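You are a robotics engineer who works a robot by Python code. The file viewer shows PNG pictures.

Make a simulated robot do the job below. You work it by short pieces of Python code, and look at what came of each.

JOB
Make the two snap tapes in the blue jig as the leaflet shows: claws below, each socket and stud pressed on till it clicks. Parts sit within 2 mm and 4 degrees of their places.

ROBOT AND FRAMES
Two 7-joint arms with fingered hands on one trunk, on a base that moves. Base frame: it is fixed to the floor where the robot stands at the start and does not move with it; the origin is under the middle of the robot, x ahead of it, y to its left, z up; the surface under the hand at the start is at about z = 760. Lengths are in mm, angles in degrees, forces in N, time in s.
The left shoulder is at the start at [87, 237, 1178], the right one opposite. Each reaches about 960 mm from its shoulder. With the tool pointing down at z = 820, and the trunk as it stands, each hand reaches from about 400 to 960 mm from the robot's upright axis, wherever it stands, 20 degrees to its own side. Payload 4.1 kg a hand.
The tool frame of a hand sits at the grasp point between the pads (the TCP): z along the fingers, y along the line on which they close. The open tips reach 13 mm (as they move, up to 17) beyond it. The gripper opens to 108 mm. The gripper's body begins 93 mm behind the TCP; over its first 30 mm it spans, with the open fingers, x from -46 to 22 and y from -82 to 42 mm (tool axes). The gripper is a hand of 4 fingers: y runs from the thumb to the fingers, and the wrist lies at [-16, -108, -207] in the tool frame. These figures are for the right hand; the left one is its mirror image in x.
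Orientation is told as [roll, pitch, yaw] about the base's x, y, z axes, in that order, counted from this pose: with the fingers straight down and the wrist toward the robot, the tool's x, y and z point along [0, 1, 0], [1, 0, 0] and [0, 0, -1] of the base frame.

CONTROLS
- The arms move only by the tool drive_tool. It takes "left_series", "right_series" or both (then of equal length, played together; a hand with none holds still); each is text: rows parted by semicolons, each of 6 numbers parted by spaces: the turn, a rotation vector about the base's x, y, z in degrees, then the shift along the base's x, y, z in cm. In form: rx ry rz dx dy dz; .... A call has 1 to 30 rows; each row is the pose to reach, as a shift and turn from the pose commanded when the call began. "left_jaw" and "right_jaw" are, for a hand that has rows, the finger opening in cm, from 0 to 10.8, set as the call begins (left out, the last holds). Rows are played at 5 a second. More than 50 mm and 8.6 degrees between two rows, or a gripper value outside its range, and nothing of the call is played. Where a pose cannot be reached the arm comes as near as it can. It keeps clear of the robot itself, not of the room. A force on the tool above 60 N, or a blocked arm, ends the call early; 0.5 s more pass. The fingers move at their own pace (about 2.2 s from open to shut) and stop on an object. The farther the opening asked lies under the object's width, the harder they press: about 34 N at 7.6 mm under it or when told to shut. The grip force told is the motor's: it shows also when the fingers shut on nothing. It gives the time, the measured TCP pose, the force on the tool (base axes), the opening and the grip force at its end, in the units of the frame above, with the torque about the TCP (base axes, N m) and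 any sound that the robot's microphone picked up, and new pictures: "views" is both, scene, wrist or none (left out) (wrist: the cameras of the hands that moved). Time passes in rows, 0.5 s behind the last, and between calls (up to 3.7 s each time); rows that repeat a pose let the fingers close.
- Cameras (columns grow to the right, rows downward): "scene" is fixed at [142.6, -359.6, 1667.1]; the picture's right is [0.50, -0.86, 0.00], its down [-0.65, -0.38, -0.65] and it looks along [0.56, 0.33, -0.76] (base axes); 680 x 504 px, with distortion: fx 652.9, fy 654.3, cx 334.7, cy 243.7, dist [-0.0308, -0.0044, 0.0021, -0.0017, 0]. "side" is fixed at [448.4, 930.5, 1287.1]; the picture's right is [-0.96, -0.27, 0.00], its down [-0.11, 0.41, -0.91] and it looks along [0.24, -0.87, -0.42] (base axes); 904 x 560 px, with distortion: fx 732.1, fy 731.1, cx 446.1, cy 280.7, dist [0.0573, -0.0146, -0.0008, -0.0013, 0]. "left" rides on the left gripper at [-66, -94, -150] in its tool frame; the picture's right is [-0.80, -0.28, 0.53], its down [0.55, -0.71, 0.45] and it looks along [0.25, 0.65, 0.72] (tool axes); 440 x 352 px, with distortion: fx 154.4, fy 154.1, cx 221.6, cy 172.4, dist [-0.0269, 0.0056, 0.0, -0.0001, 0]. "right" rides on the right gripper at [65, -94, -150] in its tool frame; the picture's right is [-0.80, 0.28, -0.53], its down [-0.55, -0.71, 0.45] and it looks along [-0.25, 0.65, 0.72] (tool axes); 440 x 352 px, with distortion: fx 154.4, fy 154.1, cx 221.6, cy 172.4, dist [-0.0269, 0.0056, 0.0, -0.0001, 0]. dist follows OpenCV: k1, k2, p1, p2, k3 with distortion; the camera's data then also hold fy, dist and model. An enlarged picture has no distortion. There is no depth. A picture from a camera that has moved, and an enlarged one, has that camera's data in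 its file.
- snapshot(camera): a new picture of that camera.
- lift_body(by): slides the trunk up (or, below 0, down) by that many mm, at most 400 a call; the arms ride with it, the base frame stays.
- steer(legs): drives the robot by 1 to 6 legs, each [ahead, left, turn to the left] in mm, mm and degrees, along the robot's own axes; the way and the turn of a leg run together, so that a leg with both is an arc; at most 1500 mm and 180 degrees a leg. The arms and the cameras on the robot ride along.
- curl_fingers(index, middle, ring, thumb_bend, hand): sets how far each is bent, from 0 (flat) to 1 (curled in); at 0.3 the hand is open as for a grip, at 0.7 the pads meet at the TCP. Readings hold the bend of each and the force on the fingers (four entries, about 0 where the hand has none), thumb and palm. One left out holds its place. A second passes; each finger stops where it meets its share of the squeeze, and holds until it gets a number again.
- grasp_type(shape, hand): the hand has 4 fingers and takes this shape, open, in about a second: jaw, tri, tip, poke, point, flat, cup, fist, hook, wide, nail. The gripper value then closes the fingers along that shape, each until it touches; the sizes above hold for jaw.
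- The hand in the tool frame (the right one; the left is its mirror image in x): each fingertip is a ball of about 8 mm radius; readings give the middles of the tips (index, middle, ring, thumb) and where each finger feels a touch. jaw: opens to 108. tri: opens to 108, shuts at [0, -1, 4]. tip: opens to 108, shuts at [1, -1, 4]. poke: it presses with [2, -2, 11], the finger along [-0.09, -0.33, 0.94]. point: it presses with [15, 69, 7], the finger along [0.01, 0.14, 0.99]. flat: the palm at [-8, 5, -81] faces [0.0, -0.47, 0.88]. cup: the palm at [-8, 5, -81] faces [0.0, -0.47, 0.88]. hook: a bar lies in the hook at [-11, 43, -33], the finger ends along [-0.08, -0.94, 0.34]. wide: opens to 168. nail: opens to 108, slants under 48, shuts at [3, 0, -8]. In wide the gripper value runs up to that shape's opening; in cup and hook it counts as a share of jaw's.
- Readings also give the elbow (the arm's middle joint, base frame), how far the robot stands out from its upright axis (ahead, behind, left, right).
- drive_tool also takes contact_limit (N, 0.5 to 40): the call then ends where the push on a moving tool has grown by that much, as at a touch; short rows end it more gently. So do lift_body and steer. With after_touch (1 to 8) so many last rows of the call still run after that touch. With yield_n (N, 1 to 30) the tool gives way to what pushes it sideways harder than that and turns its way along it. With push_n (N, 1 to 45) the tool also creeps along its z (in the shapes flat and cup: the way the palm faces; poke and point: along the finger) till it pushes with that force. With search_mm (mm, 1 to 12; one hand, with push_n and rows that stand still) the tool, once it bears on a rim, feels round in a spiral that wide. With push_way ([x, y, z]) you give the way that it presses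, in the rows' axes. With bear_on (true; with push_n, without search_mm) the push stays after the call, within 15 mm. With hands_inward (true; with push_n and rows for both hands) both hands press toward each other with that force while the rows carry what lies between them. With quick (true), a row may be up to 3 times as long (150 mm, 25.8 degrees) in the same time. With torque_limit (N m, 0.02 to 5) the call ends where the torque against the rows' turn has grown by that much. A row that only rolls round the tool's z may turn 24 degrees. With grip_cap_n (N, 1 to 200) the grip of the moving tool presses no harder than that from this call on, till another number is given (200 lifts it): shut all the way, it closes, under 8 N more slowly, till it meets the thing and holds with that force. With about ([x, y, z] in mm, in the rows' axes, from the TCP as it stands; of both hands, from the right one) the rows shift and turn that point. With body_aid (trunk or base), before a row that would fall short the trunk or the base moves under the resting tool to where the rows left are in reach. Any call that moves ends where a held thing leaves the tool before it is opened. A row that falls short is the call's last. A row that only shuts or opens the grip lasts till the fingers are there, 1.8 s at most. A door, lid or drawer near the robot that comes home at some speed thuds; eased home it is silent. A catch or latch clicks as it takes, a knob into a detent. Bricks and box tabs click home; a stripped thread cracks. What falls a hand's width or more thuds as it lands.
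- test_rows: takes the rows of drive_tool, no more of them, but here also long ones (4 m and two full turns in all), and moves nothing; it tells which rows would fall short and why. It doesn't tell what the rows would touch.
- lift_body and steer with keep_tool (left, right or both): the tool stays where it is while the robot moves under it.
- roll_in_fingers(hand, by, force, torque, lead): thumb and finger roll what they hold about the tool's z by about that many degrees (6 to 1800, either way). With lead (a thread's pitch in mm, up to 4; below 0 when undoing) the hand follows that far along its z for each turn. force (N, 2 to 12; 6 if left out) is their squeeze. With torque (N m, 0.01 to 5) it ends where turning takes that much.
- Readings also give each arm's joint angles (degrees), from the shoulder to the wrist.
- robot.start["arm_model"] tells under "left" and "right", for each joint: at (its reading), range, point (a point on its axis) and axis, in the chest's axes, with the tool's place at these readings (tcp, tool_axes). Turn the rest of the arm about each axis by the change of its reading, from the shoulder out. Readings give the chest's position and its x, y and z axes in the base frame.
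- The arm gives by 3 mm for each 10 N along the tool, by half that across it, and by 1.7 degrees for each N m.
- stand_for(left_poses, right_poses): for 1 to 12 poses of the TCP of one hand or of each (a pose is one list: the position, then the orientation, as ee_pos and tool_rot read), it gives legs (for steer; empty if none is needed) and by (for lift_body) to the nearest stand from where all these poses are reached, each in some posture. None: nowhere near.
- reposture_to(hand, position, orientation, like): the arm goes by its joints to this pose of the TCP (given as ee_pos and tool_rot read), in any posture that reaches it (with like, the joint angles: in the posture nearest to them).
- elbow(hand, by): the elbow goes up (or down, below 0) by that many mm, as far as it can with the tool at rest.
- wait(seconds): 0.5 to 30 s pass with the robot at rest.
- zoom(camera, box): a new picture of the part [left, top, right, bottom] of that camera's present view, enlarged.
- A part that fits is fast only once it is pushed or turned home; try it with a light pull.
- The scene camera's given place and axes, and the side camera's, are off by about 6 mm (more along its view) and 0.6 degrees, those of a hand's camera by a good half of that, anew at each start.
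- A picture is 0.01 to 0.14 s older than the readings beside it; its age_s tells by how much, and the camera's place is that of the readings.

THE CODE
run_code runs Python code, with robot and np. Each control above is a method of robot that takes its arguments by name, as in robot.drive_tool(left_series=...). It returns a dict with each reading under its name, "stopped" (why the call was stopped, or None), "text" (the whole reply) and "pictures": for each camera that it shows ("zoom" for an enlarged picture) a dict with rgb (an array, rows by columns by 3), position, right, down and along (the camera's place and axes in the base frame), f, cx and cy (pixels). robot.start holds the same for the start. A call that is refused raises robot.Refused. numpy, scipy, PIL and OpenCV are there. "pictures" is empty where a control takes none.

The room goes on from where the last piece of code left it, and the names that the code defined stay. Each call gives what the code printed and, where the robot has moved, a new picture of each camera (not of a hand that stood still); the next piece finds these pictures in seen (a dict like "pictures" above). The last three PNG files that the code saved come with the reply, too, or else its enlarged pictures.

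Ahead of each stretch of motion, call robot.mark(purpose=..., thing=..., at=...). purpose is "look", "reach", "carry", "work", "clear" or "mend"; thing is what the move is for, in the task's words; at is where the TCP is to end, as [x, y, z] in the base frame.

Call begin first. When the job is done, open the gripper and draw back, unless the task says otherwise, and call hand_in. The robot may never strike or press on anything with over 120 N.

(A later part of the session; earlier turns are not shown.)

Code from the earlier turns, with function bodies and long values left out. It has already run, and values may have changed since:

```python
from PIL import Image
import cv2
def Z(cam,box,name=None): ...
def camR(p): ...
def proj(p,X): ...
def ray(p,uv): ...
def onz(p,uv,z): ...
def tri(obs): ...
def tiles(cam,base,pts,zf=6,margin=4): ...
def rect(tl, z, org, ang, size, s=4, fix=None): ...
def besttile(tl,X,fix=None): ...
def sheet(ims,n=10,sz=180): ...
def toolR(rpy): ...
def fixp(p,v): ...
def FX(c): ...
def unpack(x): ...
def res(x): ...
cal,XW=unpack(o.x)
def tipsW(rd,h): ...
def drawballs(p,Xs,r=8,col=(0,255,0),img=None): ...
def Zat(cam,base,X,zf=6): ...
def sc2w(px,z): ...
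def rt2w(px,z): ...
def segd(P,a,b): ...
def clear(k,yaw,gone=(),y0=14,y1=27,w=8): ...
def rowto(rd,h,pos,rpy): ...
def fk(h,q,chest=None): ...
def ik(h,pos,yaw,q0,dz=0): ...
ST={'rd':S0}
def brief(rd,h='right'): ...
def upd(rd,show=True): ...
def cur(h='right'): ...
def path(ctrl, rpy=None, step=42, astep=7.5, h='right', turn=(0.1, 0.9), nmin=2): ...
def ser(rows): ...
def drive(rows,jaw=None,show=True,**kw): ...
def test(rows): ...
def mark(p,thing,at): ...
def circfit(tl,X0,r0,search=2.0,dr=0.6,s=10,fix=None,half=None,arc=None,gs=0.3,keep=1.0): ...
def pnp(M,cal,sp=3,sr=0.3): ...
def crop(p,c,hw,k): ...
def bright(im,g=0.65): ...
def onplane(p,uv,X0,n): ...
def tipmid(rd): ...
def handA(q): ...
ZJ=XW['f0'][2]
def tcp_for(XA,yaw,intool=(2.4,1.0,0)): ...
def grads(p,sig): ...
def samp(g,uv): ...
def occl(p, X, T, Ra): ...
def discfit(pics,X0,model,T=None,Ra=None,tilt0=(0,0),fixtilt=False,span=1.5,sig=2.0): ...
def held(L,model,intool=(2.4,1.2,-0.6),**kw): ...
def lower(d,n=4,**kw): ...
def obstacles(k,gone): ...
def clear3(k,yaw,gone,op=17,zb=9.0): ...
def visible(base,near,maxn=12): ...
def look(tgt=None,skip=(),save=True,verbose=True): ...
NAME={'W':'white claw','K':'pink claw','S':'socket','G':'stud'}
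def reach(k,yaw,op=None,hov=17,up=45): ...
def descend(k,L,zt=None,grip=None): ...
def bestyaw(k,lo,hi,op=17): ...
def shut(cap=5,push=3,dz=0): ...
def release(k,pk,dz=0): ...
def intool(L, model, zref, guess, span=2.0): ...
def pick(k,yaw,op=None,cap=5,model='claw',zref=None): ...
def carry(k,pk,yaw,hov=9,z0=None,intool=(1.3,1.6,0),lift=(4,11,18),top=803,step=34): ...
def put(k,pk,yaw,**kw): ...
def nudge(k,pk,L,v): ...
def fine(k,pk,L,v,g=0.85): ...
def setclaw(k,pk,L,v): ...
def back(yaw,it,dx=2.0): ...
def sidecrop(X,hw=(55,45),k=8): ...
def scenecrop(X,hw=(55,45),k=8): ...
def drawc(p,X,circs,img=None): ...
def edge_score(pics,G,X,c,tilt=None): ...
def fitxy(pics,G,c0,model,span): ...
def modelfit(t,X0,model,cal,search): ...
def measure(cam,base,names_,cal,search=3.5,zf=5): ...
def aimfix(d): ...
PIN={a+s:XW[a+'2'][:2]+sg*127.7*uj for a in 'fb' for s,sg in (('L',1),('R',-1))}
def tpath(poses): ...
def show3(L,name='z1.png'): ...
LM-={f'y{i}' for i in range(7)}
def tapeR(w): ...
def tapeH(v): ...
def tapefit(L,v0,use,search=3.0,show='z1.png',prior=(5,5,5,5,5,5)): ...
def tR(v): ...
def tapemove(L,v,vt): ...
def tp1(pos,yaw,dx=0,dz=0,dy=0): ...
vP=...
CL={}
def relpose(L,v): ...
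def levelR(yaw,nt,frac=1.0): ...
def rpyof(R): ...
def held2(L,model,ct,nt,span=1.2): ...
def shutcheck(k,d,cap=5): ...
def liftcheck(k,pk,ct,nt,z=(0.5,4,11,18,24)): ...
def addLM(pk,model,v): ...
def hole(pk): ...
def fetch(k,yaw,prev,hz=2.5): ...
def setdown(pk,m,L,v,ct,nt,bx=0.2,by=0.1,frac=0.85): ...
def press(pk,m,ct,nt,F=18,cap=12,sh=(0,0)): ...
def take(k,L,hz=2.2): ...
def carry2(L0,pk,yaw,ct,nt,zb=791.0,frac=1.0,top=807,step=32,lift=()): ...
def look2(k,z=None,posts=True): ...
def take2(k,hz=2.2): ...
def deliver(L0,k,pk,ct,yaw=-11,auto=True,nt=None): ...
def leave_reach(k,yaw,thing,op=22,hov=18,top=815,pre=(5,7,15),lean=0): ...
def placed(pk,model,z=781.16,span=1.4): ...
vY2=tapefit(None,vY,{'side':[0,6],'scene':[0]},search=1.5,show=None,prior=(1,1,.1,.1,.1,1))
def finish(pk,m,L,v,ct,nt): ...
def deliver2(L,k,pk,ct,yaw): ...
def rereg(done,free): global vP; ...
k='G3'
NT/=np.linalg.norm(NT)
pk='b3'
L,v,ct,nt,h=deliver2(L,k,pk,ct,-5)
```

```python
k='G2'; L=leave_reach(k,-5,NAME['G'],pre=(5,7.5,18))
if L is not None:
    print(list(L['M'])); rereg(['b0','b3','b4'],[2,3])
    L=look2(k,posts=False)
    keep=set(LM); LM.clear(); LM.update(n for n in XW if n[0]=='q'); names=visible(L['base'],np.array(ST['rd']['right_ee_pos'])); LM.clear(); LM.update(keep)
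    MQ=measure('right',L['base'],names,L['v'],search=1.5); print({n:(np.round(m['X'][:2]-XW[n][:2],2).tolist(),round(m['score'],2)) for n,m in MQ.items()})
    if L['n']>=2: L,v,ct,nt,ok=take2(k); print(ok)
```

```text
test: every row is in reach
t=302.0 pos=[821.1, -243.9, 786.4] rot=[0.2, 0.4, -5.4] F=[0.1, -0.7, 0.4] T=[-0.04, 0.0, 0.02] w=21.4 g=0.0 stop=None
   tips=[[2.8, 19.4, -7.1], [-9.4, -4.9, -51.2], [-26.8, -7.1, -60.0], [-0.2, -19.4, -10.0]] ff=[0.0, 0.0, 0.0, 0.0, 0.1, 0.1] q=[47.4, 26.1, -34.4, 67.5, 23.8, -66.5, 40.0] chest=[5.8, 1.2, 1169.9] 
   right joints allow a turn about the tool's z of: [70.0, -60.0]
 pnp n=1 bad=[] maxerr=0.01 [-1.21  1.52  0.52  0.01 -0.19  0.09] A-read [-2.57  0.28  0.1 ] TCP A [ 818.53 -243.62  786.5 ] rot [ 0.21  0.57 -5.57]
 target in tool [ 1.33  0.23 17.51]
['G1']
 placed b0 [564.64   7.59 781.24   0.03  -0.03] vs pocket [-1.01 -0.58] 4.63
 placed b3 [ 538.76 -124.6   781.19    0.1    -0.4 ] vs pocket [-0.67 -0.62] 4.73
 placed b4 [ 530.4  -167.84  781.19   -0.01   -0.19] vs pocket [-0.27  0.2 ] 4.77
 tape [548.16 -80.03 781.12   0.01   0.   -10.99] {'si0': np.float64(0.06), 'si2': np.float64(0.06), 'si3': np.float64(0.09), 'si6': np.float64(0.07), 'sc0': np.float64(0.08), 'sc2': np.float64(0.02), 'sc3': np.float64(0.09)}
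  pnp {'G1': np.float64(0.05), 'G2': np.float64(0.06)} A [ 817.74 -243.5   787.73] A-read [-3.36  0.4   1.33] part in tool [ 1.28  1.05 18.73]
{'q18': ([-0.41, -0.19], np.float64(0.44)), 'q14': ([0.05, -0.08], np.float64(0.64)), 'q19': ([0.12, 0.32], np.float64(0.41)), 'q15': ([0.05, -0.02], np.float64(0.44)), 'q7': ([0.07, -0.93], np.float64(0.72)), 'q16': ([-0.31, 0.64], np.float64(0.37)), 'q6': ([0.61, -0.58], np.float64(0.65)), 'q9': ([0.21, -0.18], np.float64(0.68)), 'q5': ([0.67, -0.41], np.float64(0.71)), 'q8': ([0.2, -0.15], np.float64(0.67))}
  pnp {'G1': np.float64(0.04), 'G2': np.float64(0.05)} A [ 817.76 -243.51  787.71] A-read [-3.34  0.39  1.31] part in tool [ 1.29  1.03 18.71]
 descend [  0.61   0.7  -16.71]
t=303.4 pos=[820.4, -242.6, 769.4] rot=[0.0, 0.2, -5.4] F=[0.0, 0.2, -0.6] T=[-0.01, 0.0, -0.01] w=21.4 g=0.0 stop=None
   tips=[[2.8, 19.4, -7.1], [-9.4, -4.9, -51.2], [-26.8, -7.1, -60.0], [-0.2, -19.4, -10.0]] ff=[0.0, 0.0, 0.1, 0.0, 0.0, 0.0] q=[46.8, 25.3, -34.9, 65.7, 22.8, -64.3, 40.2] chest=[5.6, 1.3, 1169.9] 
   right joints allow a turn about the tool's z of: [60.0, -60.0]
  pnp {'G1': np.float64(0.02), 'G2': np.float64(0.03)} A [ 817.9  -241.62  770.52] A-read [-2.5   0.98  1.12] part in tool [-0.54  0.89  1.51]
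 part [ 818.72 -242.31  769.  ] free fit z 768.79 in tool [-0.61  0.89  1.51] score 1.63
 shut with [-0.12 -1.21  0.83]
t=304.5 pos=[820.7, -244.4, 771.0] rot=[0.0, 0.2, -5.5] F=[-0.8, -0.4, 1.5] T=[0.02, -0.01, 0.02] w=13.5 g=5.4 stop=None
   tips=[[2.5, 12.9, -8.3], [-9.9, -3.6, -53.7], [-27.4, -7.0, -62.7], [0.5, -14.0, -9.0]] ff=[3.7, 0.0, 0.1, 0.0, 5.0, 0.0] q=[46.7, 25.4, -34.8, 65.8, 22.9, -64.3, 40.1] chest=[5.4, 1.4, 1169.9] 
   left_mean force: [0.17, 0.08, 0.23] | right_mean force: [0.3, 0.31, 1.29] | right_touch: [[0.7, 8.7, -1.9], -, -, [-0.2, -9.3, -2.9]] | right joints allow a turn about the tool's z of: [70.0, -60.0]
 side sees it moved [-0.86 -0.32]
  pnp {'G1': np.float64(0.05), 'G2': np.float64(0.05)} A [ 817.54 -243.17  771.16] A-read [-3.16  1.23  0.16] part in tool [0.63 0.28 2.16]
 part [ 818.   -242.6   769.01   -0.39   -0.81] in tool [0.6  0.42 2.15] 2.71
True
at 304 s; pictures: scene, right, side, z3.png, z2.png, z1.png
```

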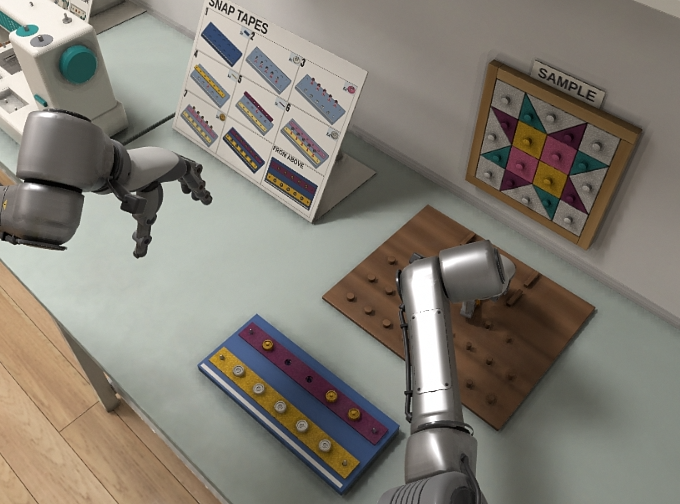

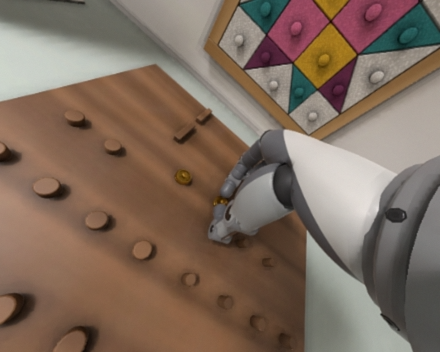

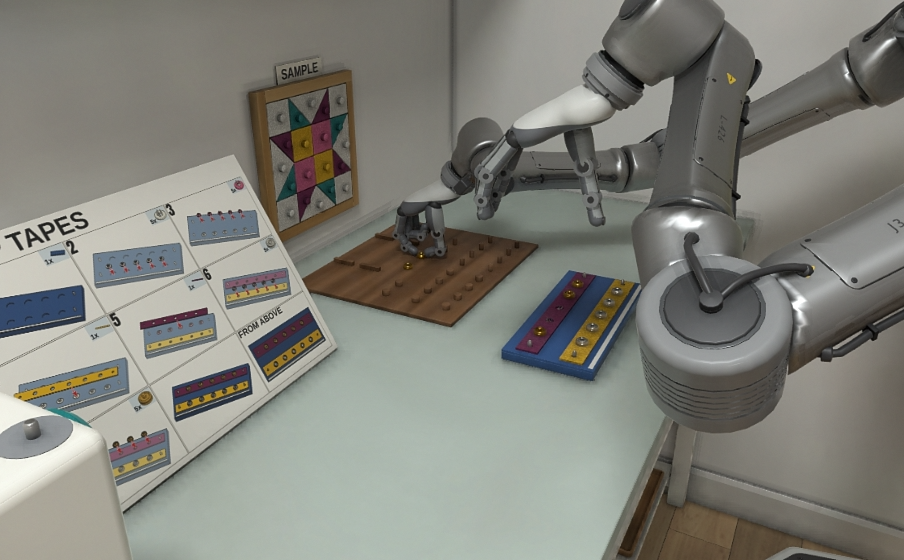

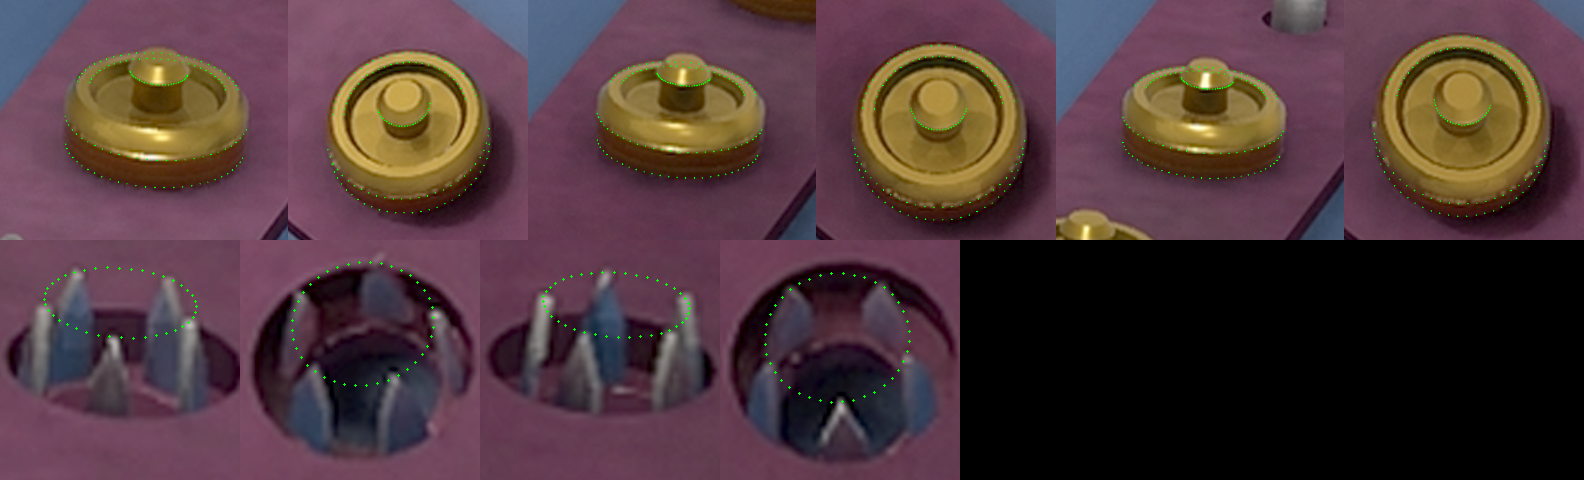

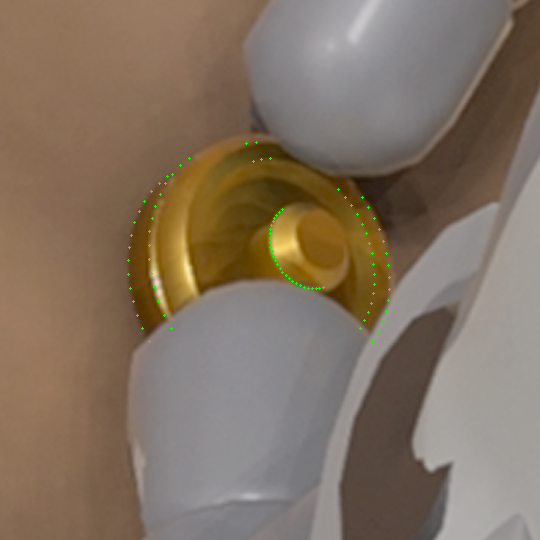

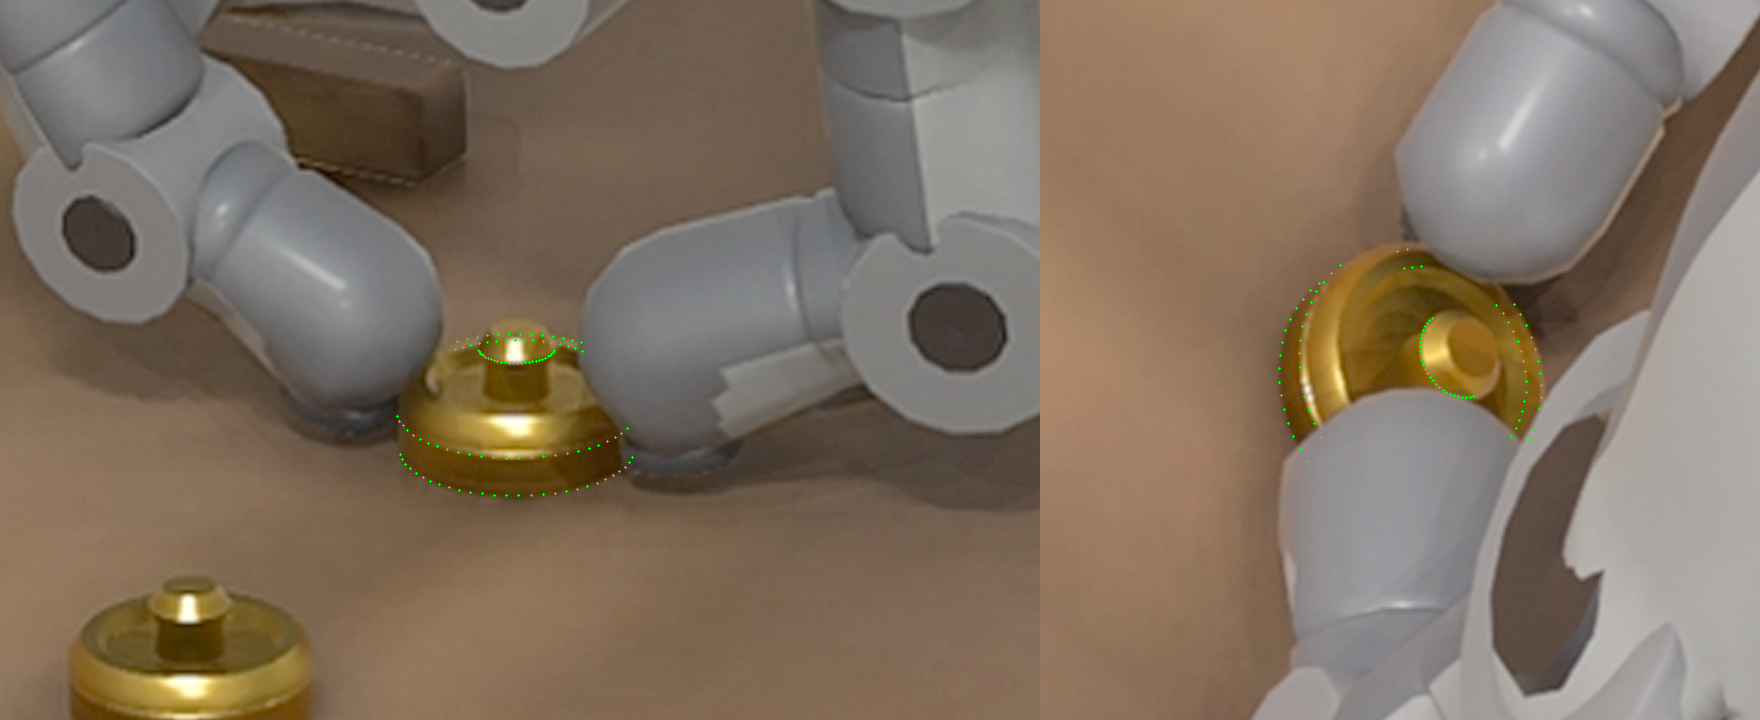

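```python
pk='b2'; L,v,ct,nt,h=deliver2(L,k,pk,ct,-5)
```

```text
test: every row is in reach
t=308.7 pos=[548.7, -80.1, 793.8] rot=[2.6, -2.3, -4.6] F=[-0.2, -1.1, -1.8] T=[0.0, 0.03, -0.03] w=11.5 g=5.5 stop=None
   tips=[[4.1, 11.7, -8.4], [-8.8, -3.5, -61.4], [-27.5, -4.7, -69.2], [0.5, -14.0, -9.0]] ff=[5.7, 0.0, 0.0, 0.0, 4.6, 0.0] q=[22.9, 20.0, -47.0, 120.4, -2.3, -97.2, 61.0] chest=[5.5, -0.0, 1168.1] 
   right_touch: [[0.5, 9.2, 0.1], -, -, [1.4, -8.6, -2.2]] | right joints allow a turn about the tool's z of: [40.0, -270.0]
 pnp n=8 bad=[] maxerr=0.13 [-1.63  1.04  0.97  0.04 -0.18  0.16] A-read [-1.46 -0.67  0.19] TCP A [547.24 -80.77 793.99] rot [ 2.62 -2.08 -4.76]
 target in tool [-0.05 -0.03  9.6 ]
part [547.26 -79.78 791.45  -4.25   1.39] score 2.86 in tool [ 0.87 -0.15  2.58]
 hover err [-0.33  0.63  7.05]
 lower [  0.39  -0.61 -10.65] [ 2.97 -0.97 -0.  ]
t=310.2 pos=[549.9, -82.1, 784.9] rot=[5.8, -2.9, -4.6] F=[-0.3, 0.3, 2.1] T=[0.02, 0.0, 0.03] w=12.0 g=4.8 stop=None
   tips=[[4.0, 13.2, -8.8], [-8.8, -3.5, -61.4], [-27.5, -4.7, -69.2], [0.5, -14.0, -9.0]] ff=[6.6, 0.0, 0.0, 0.0, 5.1, 0.1] q=[20.5, 20.8, -46.0, 120.3, -2.4, -92.3, 61.7] chest=[5.2, -0.0, 1168.1] 
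   right_touch: [[0.0, 9.4, -0.1], -, -, [1.3, -8.4, -2.3]] | right joints allow a turn about the tool's z of: [50.0, -320.0]
 pnp n=8 bad=[] maxerr=0.09 [-0.96  0.14  0.46  0.05 -0.19  0.07] A-read [-1.72 -0.08 -0.25] TCP A [548.18 -82.18 784.65] rot [ 5.83 -2.75 -4.85]
 target in tool [ 1.69 -0.74  0.38]
part [548.18 -81.1  782.2   -0.61   0.56] score 3.0 in tool [ 0.82 -0.21  2.53]
 err [ 0.58 -0.69  1.04]
t=311.5 pos=[550.1, -81.6, 782.5] rot=[5.9, -3.4, -4.7] F=[-1.3, -1.3, 17.5] T=[0.01, 0.02, -0.02] w=13.7 g=5.4 stop=None
   tips=[[4.0, 13.2, -8.8], [-8.7, -2.9, -57.4], [-27.6, -5.9, -65.8], [2.6, -13.0, -10.0]] ff=[12.0, 0.0, 0.0, 0.0, 12.0, 0.1] q=[20.2, 20.7, -46.1, 119.7, -2.9, -91.4, 61.8] chest=[2.9, 0.3, 1168.4] 
   left_mean force: [-0.02, -0.11, 0.03] | right_mean force: [-0.05, -1.41, 15.7] | right_touch: [[1.3, 9.0, -2.3], -, -, [1.2, -9.1, -4.1]] | right joints allow a turn about the tool's z of: [50.0, -320.0] | heard: snap
 HEARD snap
 pnp n=8 bad=[] maxerr=0.11 [-2.27  1.47 -0.07  0.08 -0.17  0.08] A-read [-1.75  0.48 -0.18] TCP A [548.35 -81.12 782.32] rot [ 6.03 -3.2  -4.87]
 target in tool [ 0.86 -0.69 -2.04]
part [548.31 -80.19 781.09  -0.4    0.37] score 2.72 in tool [ 0.79 -0.18  1.31]
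 err [ 0.71  0.22 -0.07]
at 312 s; pictures: scene, right, side, z1.png
```

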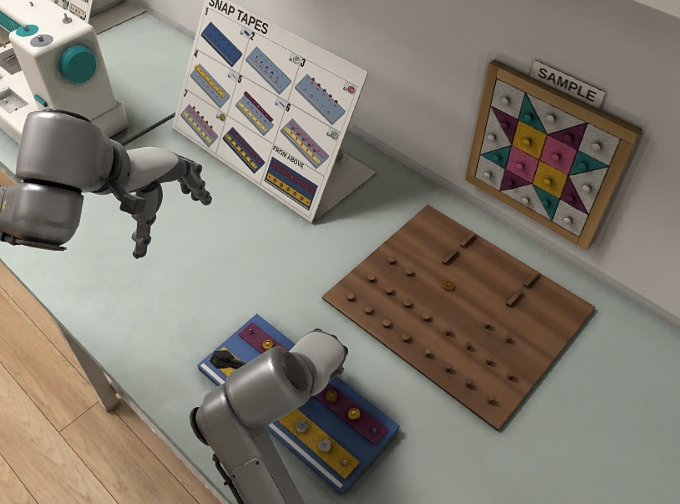

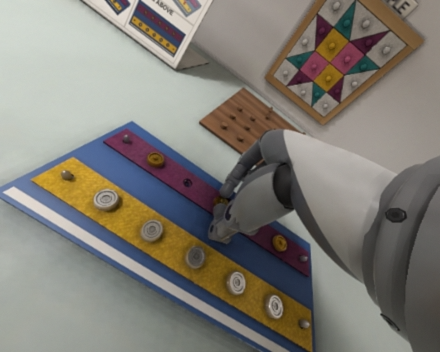

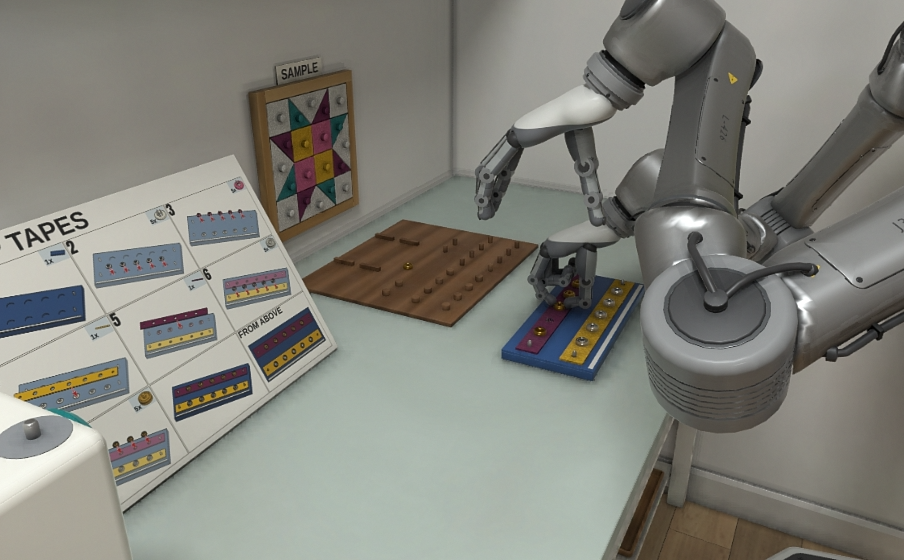

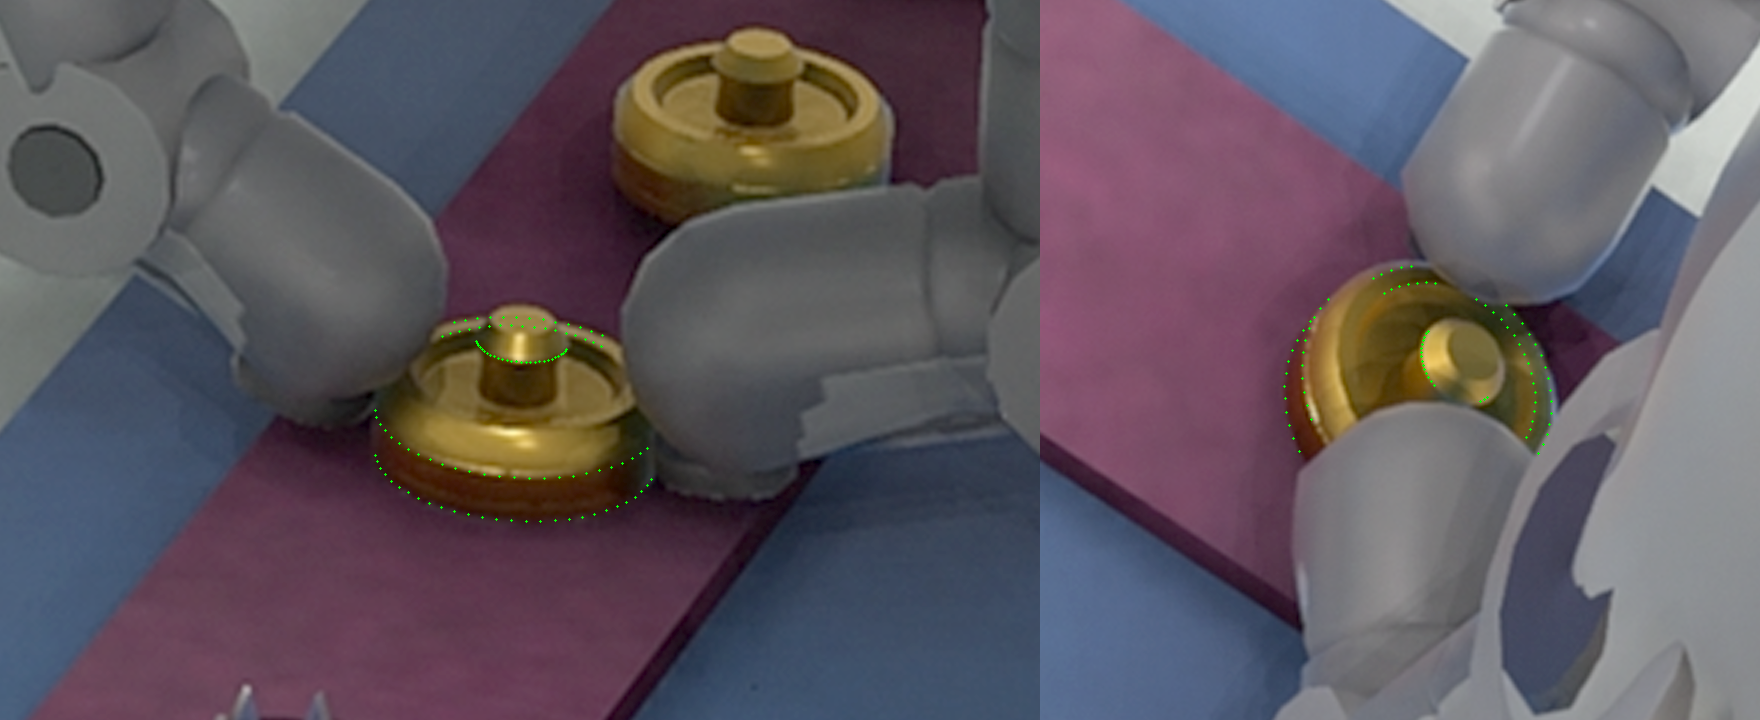

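```python
for n,m in MQ.items():
    if m['score']>0.6: XW[n]=m['X'].copy(); LM.add(n)
k='G1'; L=leave_reach(k,-5,NAME['G'],pre=(5,7.5,18))
if L is not None:
    print(list(L['M'])); rereg(['b0','b2','b3'],[2])
    if L['n']>=3: L,v,ct,nt,ok=take2(k); print(ok)
```

```text
test: every row is in reach
t=315.4 pos=[830.7, -189.0, 785.4] rot=[0.1, -0.1, -5.4] F=[-0.2, 0.8, -0.2] T=[-0.07, -0.01, 0.0] w=21.9 g=0.0 stop=None
   tips=[[2.3, 18.7, -7.0], [-8.6, -5.0, -50.8], [-27.0, -8.3, -59.9], [-0.7, -20.0, -8.4]] ff=[0.1, 0.0, 0.0, 0.0, 0.0, 0.0] q=[50.0, 20.8, -36.0, 63.6, 20.3, -66.5, 42.9] chest=[5.7, 0.3, 1168.9] 
   right joints allow a turn about the tool's z of: [60.0, -60.0]
 pnp n=3 bad=['q7', 'q6', 'q5'] maxerr=0.1 [-1.64  1.24 -0.    0.07 -0.26 -0.19] A-read [-4.05  0.65  1.6 ] TCP A [ 826.65 -188.35  787.  ] rot [ 0.1   0.19 -5.3 ]
 target in tool [-1.61  0.05 18.  ]
['q9', 'q14', 'q8']
 placed b0 [564.65   7.59 781.24   0.03  -0.05] vs pocket [-1.   -0.58] 4.64
 placed b2 [548.41 -80.66 781.23   0.01  -0.19] vs pocket [ 0.24 -0.75] 4.86
 placed b3 [ 538.74 -124.6   781.18    0.23   -0.24] vs pocket [-0.69 -0.61] 4.77
 tape [548.11 -79.92 781.15  -0.01   0.   -11.02] {'si0': np.float64(0.05), 'si2': np.float64(0.07), 'si6': np.float64(0.04), 'sc0': np.float64(0.17), 'sc2': np.float64(0.09)}
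  pnp {'q9': np.float64(0.03), 'q14': np.float64(0.07), 'q8': np.float64(0.11), 'G1': np.float64(0.35)} A [ 826.61 -188.39  786.97] A-read [-4.09  0.61  1.57] part in tool [-1.58  0.09 17.96]
 descend [ -0.47  -2.1  -15.97]
t=316.7 pos=[829.3, -191.7, 770.1] rot=[0.1, -0.2, -5.4] F=[0.1, -0.8, -0.3] T=[-0.03, 0.02, 0.01] w=21.9 g=0.0 stop=None
   tips=[[2.3, 18.7, -7.0], [-8.6, -5.0, -50.8], [-27.0, -8.3, -59.9], [-0.7, -20.0, -8.4]] ff=[0.0, 0.0, 0.1, 0.0, 0.0, 0.1] q=[49.3, 20.3, -36.4, 61.9, 19.6, -64.4, 43.0] chest=[5.9, 0.5, 1168.8] 
   right joints allow a turn about the tool's z of: [60.0, -60.0]
  pnp {'q9': np.float64(0.12), 'q14': np.float64(0.05), 'q8': np.float64(0.07), 'G1': np.float64(0.08)} A [ 826.09 -190.59  771.28] A-read [-3.21  1.11  1.18] part in tool [0.7  0.34 2.28]
 part [ 826.48 -189.93  769.  ] free fit z 769.48 in tool [0.69 0.33 2.28] score 1.68
 shut with [0. 0. 0.]
t=318.4 pos=[829.4, -192.4, 771.0] rot=[0.1, -0.2, -5.4] F=[-0.2, -0.2, 2.2] T=[0.02, 0.03, -0.01] w=11.9 g=4.7 stop=None
   tips=[[3.1, 12.7, -7.6], [-9.2, -3.4, -60.6], [-26.2, -5.4, -68.2], [0.5, -13.4, -9.0]] ff=[3.7, 0.1, 0.1, 0.0, 5.4, 0.0] q=[49.4, 20.3, -36.3, 62.0, 19.7, -64.5, 43.0] chest=[5.3, 0.6, 1168.9] 
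   left_mean force: [0.14, 0.05, -0.05] | right_mean force: [-0.49, 0.23, 1.36] | right_touch: [[-0.1, 9.0, -0.7], -, -, [0.2, -8.3, -1.7]] | right joints allow a turn about the tool's z of: [60.0, -60.0]
 side sees it moved [-0.39  0.03]
  pnp {'q9': np.float64(0.43), 'q14': np.float64(0.02), 'q8': np.float64(0.12), 'G1': np.float64(0.03)} A [ 825.81 -190.69  771.63] A-read [-3.59  1.71  0.63] part in tool [0.83 0.22 2.63]
 part [ 826.08 -189.93  769.     -0.56    0.27] in tool [0.79 0.2  2.63] 2.73
True
at 318 s; pictures: scene, right, side, z3.png, z2.png, z1.png
```

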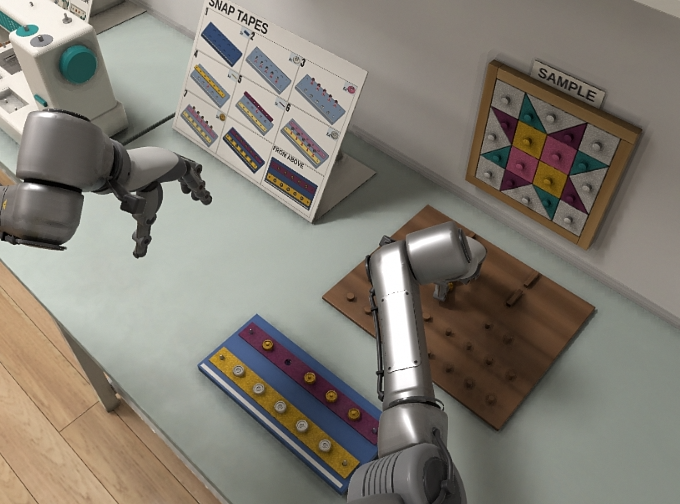

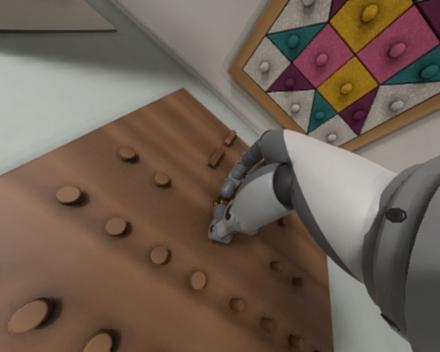

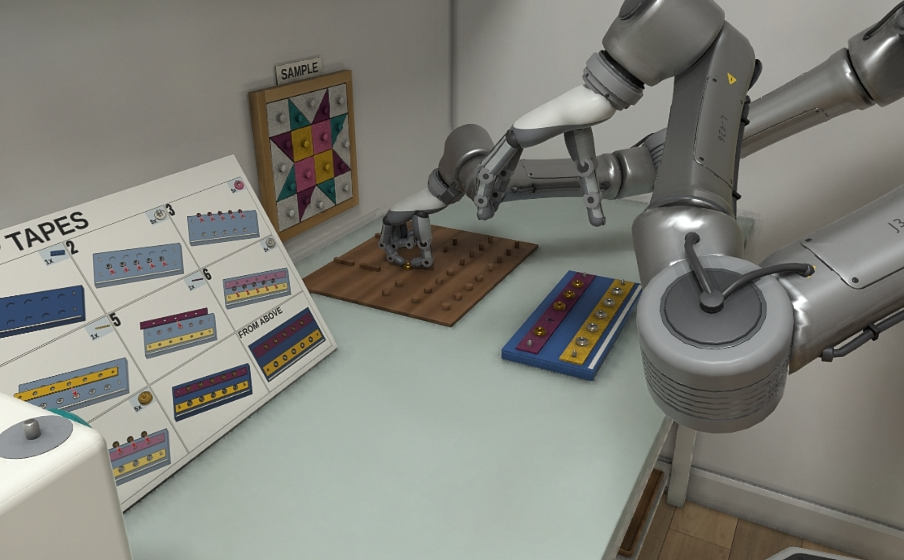

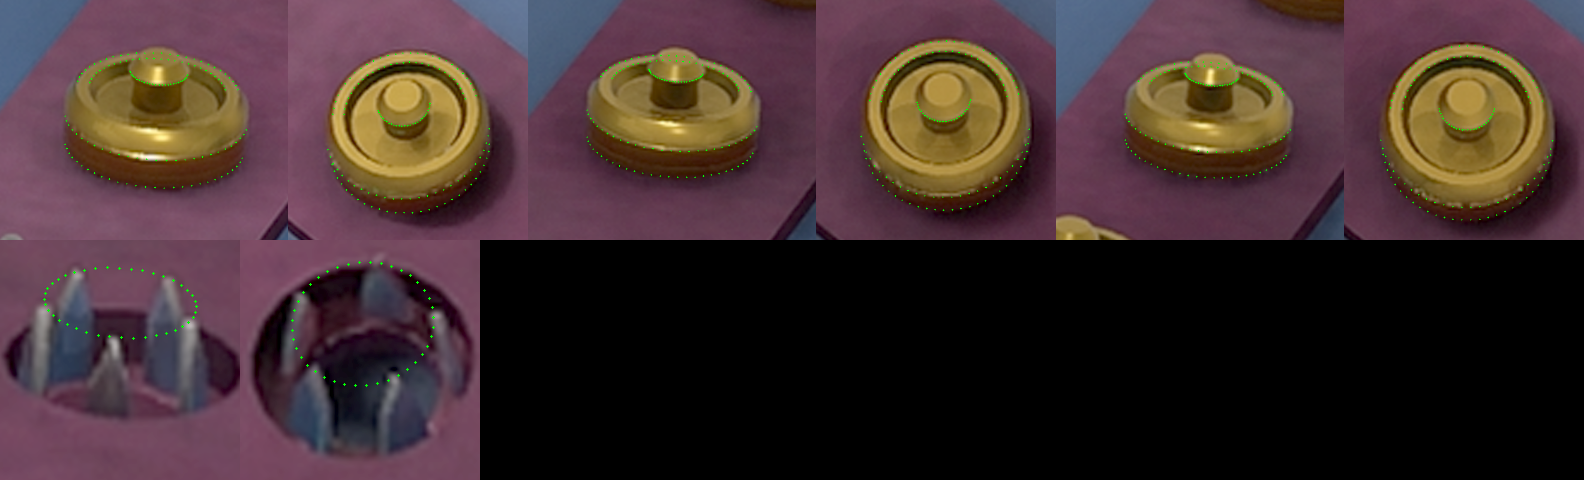

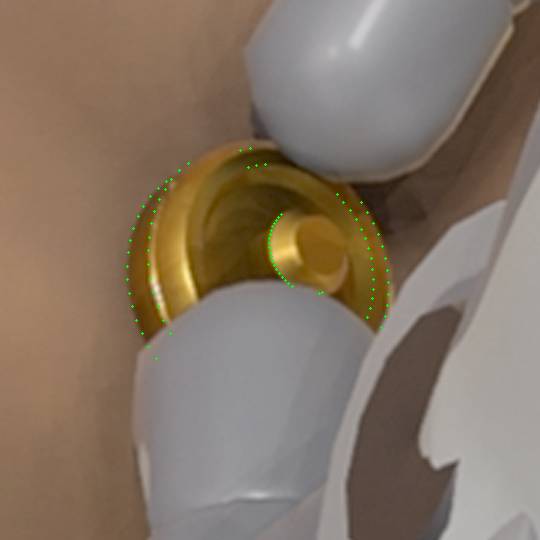

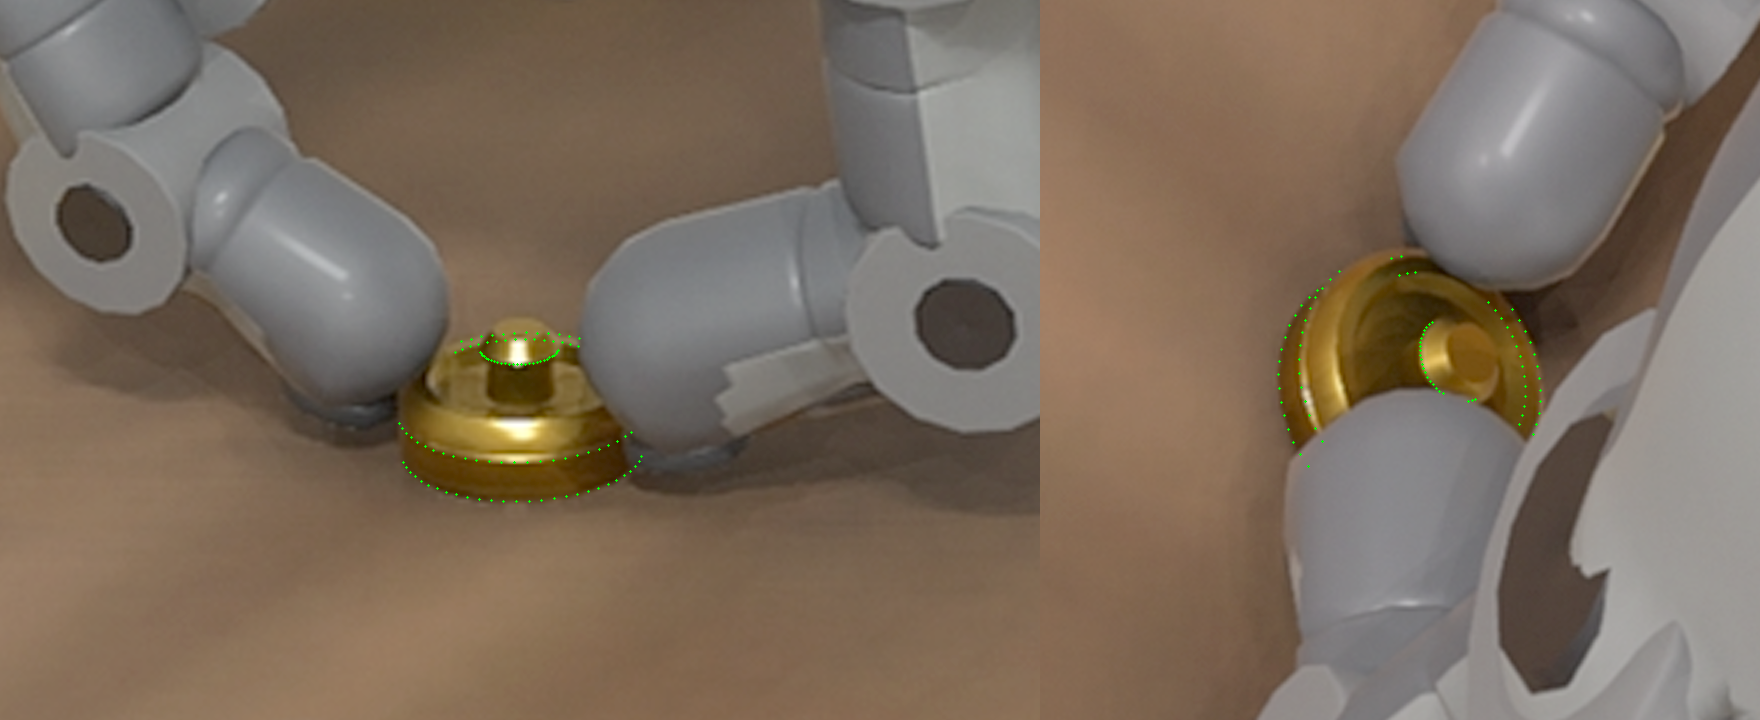

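```python
for n in list(LM):
    if n[0]=='q': LM.discard(n)
NT=np.array([0.08,0.04,-1.0]); NT/=np.linalg.norm(NT)
pk='b1'; L,v,ct,nt,h=deliver2(L,k,pk,ct,-5)
```

```text
test: every row is in reach
t=322.5 pos=[560.4, -37.6, 792.9] rot=[4.4, -2.3, -4.6] F=[0.8, -0.2, -0.3] T=[0.04, -0.01, -0.01] w=10.2 g=3.2 stop=None
   tips=[[2.9, 12.3, -6.9], [-9.1, -2.8, -58.3], [-27.0, -6.9, -65.9], [0.5, -13.4, -9.0]] ff=[5.2, 0.0, 0.0, 0.0, 2.6, 0.1] q=[25.3, 15.0, -48.5, 115.6, -3.9, -96.4, 62.7] chest=[4.4, 1.4, 1169.8] 
   right_touch: [[-0.9, 9.1, -0.6], -, -, [-0.3, -8.3, -1.5]] | right joints allow a turn about the tool's z of: [40.0, -270.0]
 pnp n=8 bad=[] maxerr=0.12 [-2.31 -0.51  1.1  -0.42 -0.02  0.19] A-read [-2.79  0.86  0.49] TCP A [557.61 -36.74 793.39] rot [ 4.32 -1.99 -5.14]
 target in tool [-0.17 -0.88  8.98]
part [557.95 -35.86 789.99  -2.38   0.18] score 2.75 in tool [0.65 0.15 3.46]
 hover err [0.87 0.33 5.59]
 lower [-0.77 -0.18 -9.13] [0. 0. 0.]
t=324.0 pos=[558.0, -37.8, 785.5] rot=[4.4, -2.3, -4.6] F=[-0.3, 0.3, 2.0] T=[0.01, 0.0, -0.01] w=10.1 g=3.1 stop=None
   tips=[[2.9, 12.3, -6.9], [-9.1, -2.8, -58.3], [-27.0, -6.9, -65.9], [0.5, -13.4, -9.0]] ff=[5.2, 0.1, 0.0, 0.1, 3.4, 0.1] q=[24.4, 15.3, -48.9, 115.0, -4.4, -95.1, 62.9] chest=[4.2, 1.3, 1169.8] 
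   right_touch: [[-0.2, 8.9, -0.5], -, -, [0.0, -8.1, -1.3]] | right joints allow a turn about the tool's z of: [40.0, -270.0]
 pnp n=8 bad=[] maxerr=0.1 [-0.8   0.65 -0.24  0.02 -0.16  0.06] A-read [-1.54  0.28 -0.15] TCP A [556.46 -37.52 785.35] rot [ 4.5  -2.31 -4.76]
 target in tool [1.3  0.48 1.07]
part [556.71 -36.42 782.32  -1.22  -0.65] score 2.55 in tool [0.88 0.04 3.11]
 err [-0.38 -0.23  1.16]
t=325.4 pos=[559.5, -37.4, 782.9] rot=[4.6, -2.8, -4.7] F=[0.0, -0.1, 17.1] T=[0.04, -0.03, 0.02] w=14.2 g=4.9 stop=None
   tips=[[3.2, 12.6, -7.6], [-9.9, -3.9, -57.1], [-27.2, -7.2, -64.0], [0.6, -13.0, -9.7]] ff=[15.9, 0.1, 0.1, 0.0, 11.8, 0.1] q=[24.2, 15.2, -48.9, 114.4, -4.8, -94.0, 63.0] chest=[2.5, -0.5, 1169.0] 
   left_mean force: [0.12, 0.03, 0.19] | right_mean force: [-0.88, -1.1, 15.48] | right_touch: [[-0.1, 9.2, -2.0], -, -, [1.2, -9.4, -3.8]] | right joints allow a turn about the tool's z of: [40.0, -270.0] | heard: snap
 HEARD snap
 pnp n=8 bad=[] maxerr=0.15 [-1.89  1.41  0.44  0.06 -0.2   0.13] A-read [-2.37  0.25 -0.23] TCP A [557.13 -37.15 782.67] rot [ 4.67 -2.76 -4.82]
 target in tool [ 1.09 -0.04 -1.65]
part [557.16 -35.91 781.07  -0.29   0.19] score 2.86 in tool [ 1.1  -0.15  1.69]
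 err [ 0.07  0.27 -0.09]
at 325 s; pictures: scene, right, side, z1.png
```

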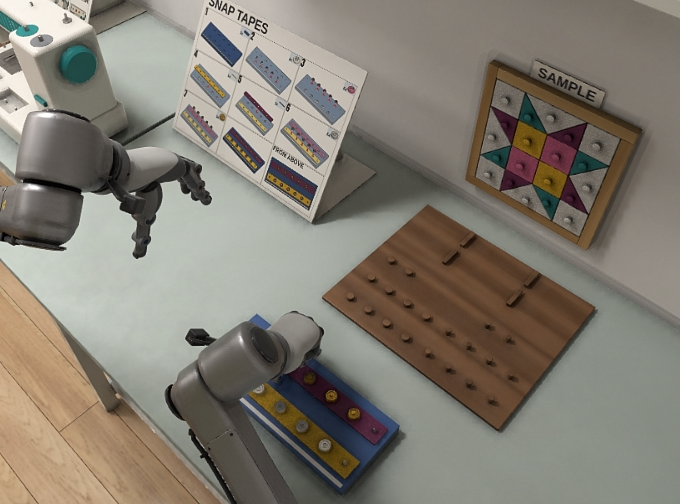

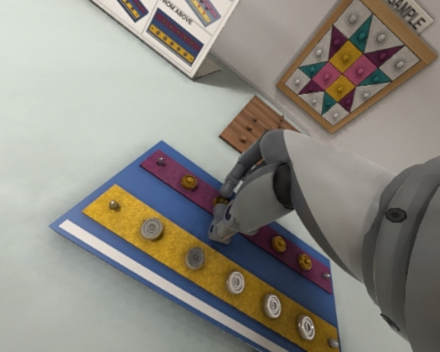

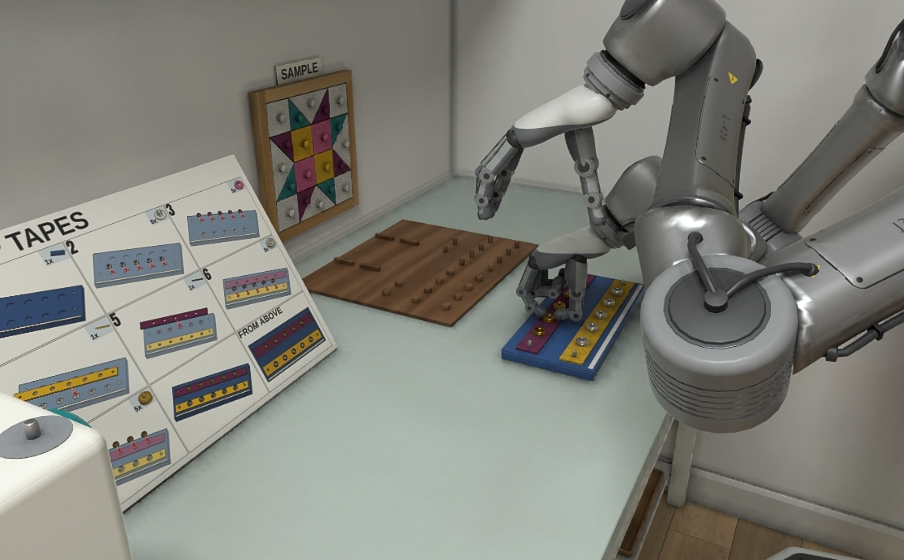

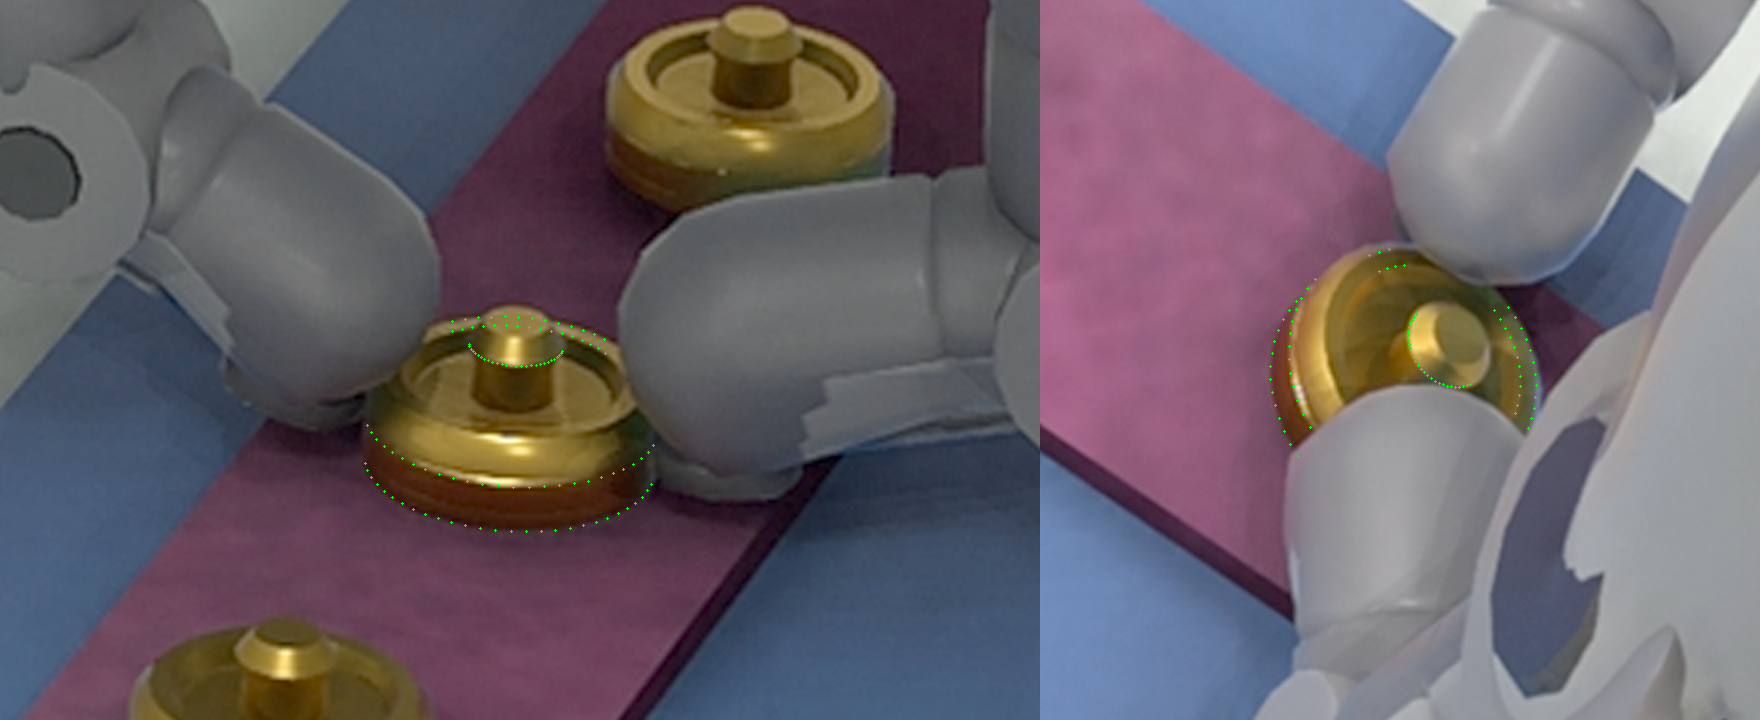

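```python
end=np.array([570,-340,940.]); mark('clear',NAME['G'],end)
rows=np.zeros((3,6)); rows[:,5]=[.5,.75,1.8]; drive(rows,jaw=22,show=False)
p0,_=cur(); rows=path([p0+[0,0,95],end],[0,0,0],step=44,turn=(0.15,0.85))
print(np.round(rows[:3,3:]*10,1))
if test(rows): rd=drive(rows,jaw=108)
ims=[]
for pk_ in [f'f{i}' for i in range(5)]+[f'b{i}' for i in range(5)]:
    vv,im=placed(pk_,'S' if pk_[0]=='f' else 'G'); print('    off',round(float(np.linalg.norm(vv[:2]-XW[pk_][:2])),2),'tilt',round(float(np.hypot(*vv[3:5])),2)); ims.append(cv2.resize(im,None,fx=.4,fy=.4))
Image.fromarray(np.vstack([np.hstack(ims[:5]),np.hstack(ims[5:])])).save('z1.png')
vYf=tapefit(None,vY2,{'side':[0,6],'scene':[0,6]},search=1.2,show=None,prior=(1,1,1,1,.1,1)); print(tapeH(vYf)[0]-np.r_[PIN['fL'],ZJ+3],tapeH(vYf)[6]-np.r_[PIN['fR'],ZJ+3])
vPf=tapefit(None,vP,{'side':[0,6],'scene':[0,6]},search=1.2,show=None,prior=(1,1,1,1,.1,1)); print(tapeH(vPf)[0]-np.r_[PIN['bL'],ZJ+3],tapeH(vPf)[6]-np.r_[PIN['bR'],ZJ+3])
Image.fromarray(bright(Z('scene',[180,305,420,500])['rgb'])).save('z2.png')
Image.fromarray(bright(Z('side',[480,260,670,385])['rgb'])).save('z3.png')
```

```text
[[  0.1  -1.7  14.2]
 [  0.4 -10.6  34.1]
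 [  1.2 -29.7  55.5]]
test: every row is in reach
t=329.7 pos=[570.9, -339.3, 940.3] rot=[0.3, 0.0, -0.4] F=[-0.7, 0.2, 0.0] T=[-0.01, -0.01, -0.01] w=101.6 g=0.0 stop=None
   tips=[[0.3, 61.5, 3.4], [-10.1, -3.8, -51.1], [-26.9, -8.1, -59.9], [-6.7, -60.5, 2.3]] ff=[0.0, 0.1, 0.0, 0.0, 0.1, 0.1] q=[22.0, 44.2, -7.9, 130.9, 37.0, -101.6, 38.4] chest=[4.8, -0.7, 1170.4] 
   right joints allow a turn about the tool's z of: [100.0, -230.0]
 placed f0 [504.14  21.19 781.23   0.25  -0.37] vs pocket [1.15 0.57] 5.27
    off 1.28 tilt 0.44
 placed f1 [493.94 -23.72 781.26   0.15  -0.06] vs pocket [-0.29 -0.29] 5.49
    off 0.41 tilt 0.16
 placed f2 [485.82 -67.98 781.24   0.1    0.01] vs pocket [ 0.29 -0.5 ] 6.09
    off 0.58 tilt 0.1
 placed f3 [ 476.6  -111.89  781.26    0.1    -0.19] vs pocket [-0.2  -0.34] 6.26
    off 0.4 tilt 0.22
 placed f4 [ 467.46 -155.65  781.25    0.14   -0.24] vs pocket [-0.61 -0.06] 6.04
    off 0.62 tilt 0.28
 placed b0 [564.64   7.61 781.22   0.17   0.04] vs pocket [-1.01 -0.56] 4.59
    off 1.16 tilt 0.17
 placed b1 [557.66 -36.02 781.25   0.17  -0.21] vs pocket [ 0.71 -0.13] 4.84
    off 0.72 tilt 0.27
 placed b2 [548.41 -80.66 781.23   0.    -0.17] vs pocket [ 0.24 -0.75] 4.82
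    off 0.78 tilt 0.17
 placed b3 [ 538.75 -124.62  781.2    -0.01   -0.35] vs pocket [-0.68 -0.63] 4.71
    off 0.93 tilt 0.35
 placed b4 [ 530.41 -167.83  781.18    0.08   -0.16] vs pocket [-0.26  0.21] 4.76
    off 0.34 tilt 0.18
 tape [485.45 -67.51 781.12   0.02  -0.   -11.49] {'si0': np.float64(0.06), 'si6': np.float64(0.04), 'sc0': np.float64(0.07), 'sc6': np.float64(0.06)}
[ 0.51 -0.15  0.06] [-0.66  0.09 -0.04]
 tape [548.18 -79.83 781.12   0.01   0.   -11.02] {'si0': np.float64(0.1), 'si6': np.float64(0.15), 'sc0': np.float64(0.09), 'sc6': np.float64(0.14)}
[-0.41  0.16  0.03] [ 0.43 -0.   -0.01]
at 363 s; pictures: scene, right, side, z1.png, z2.png, z3.png
```

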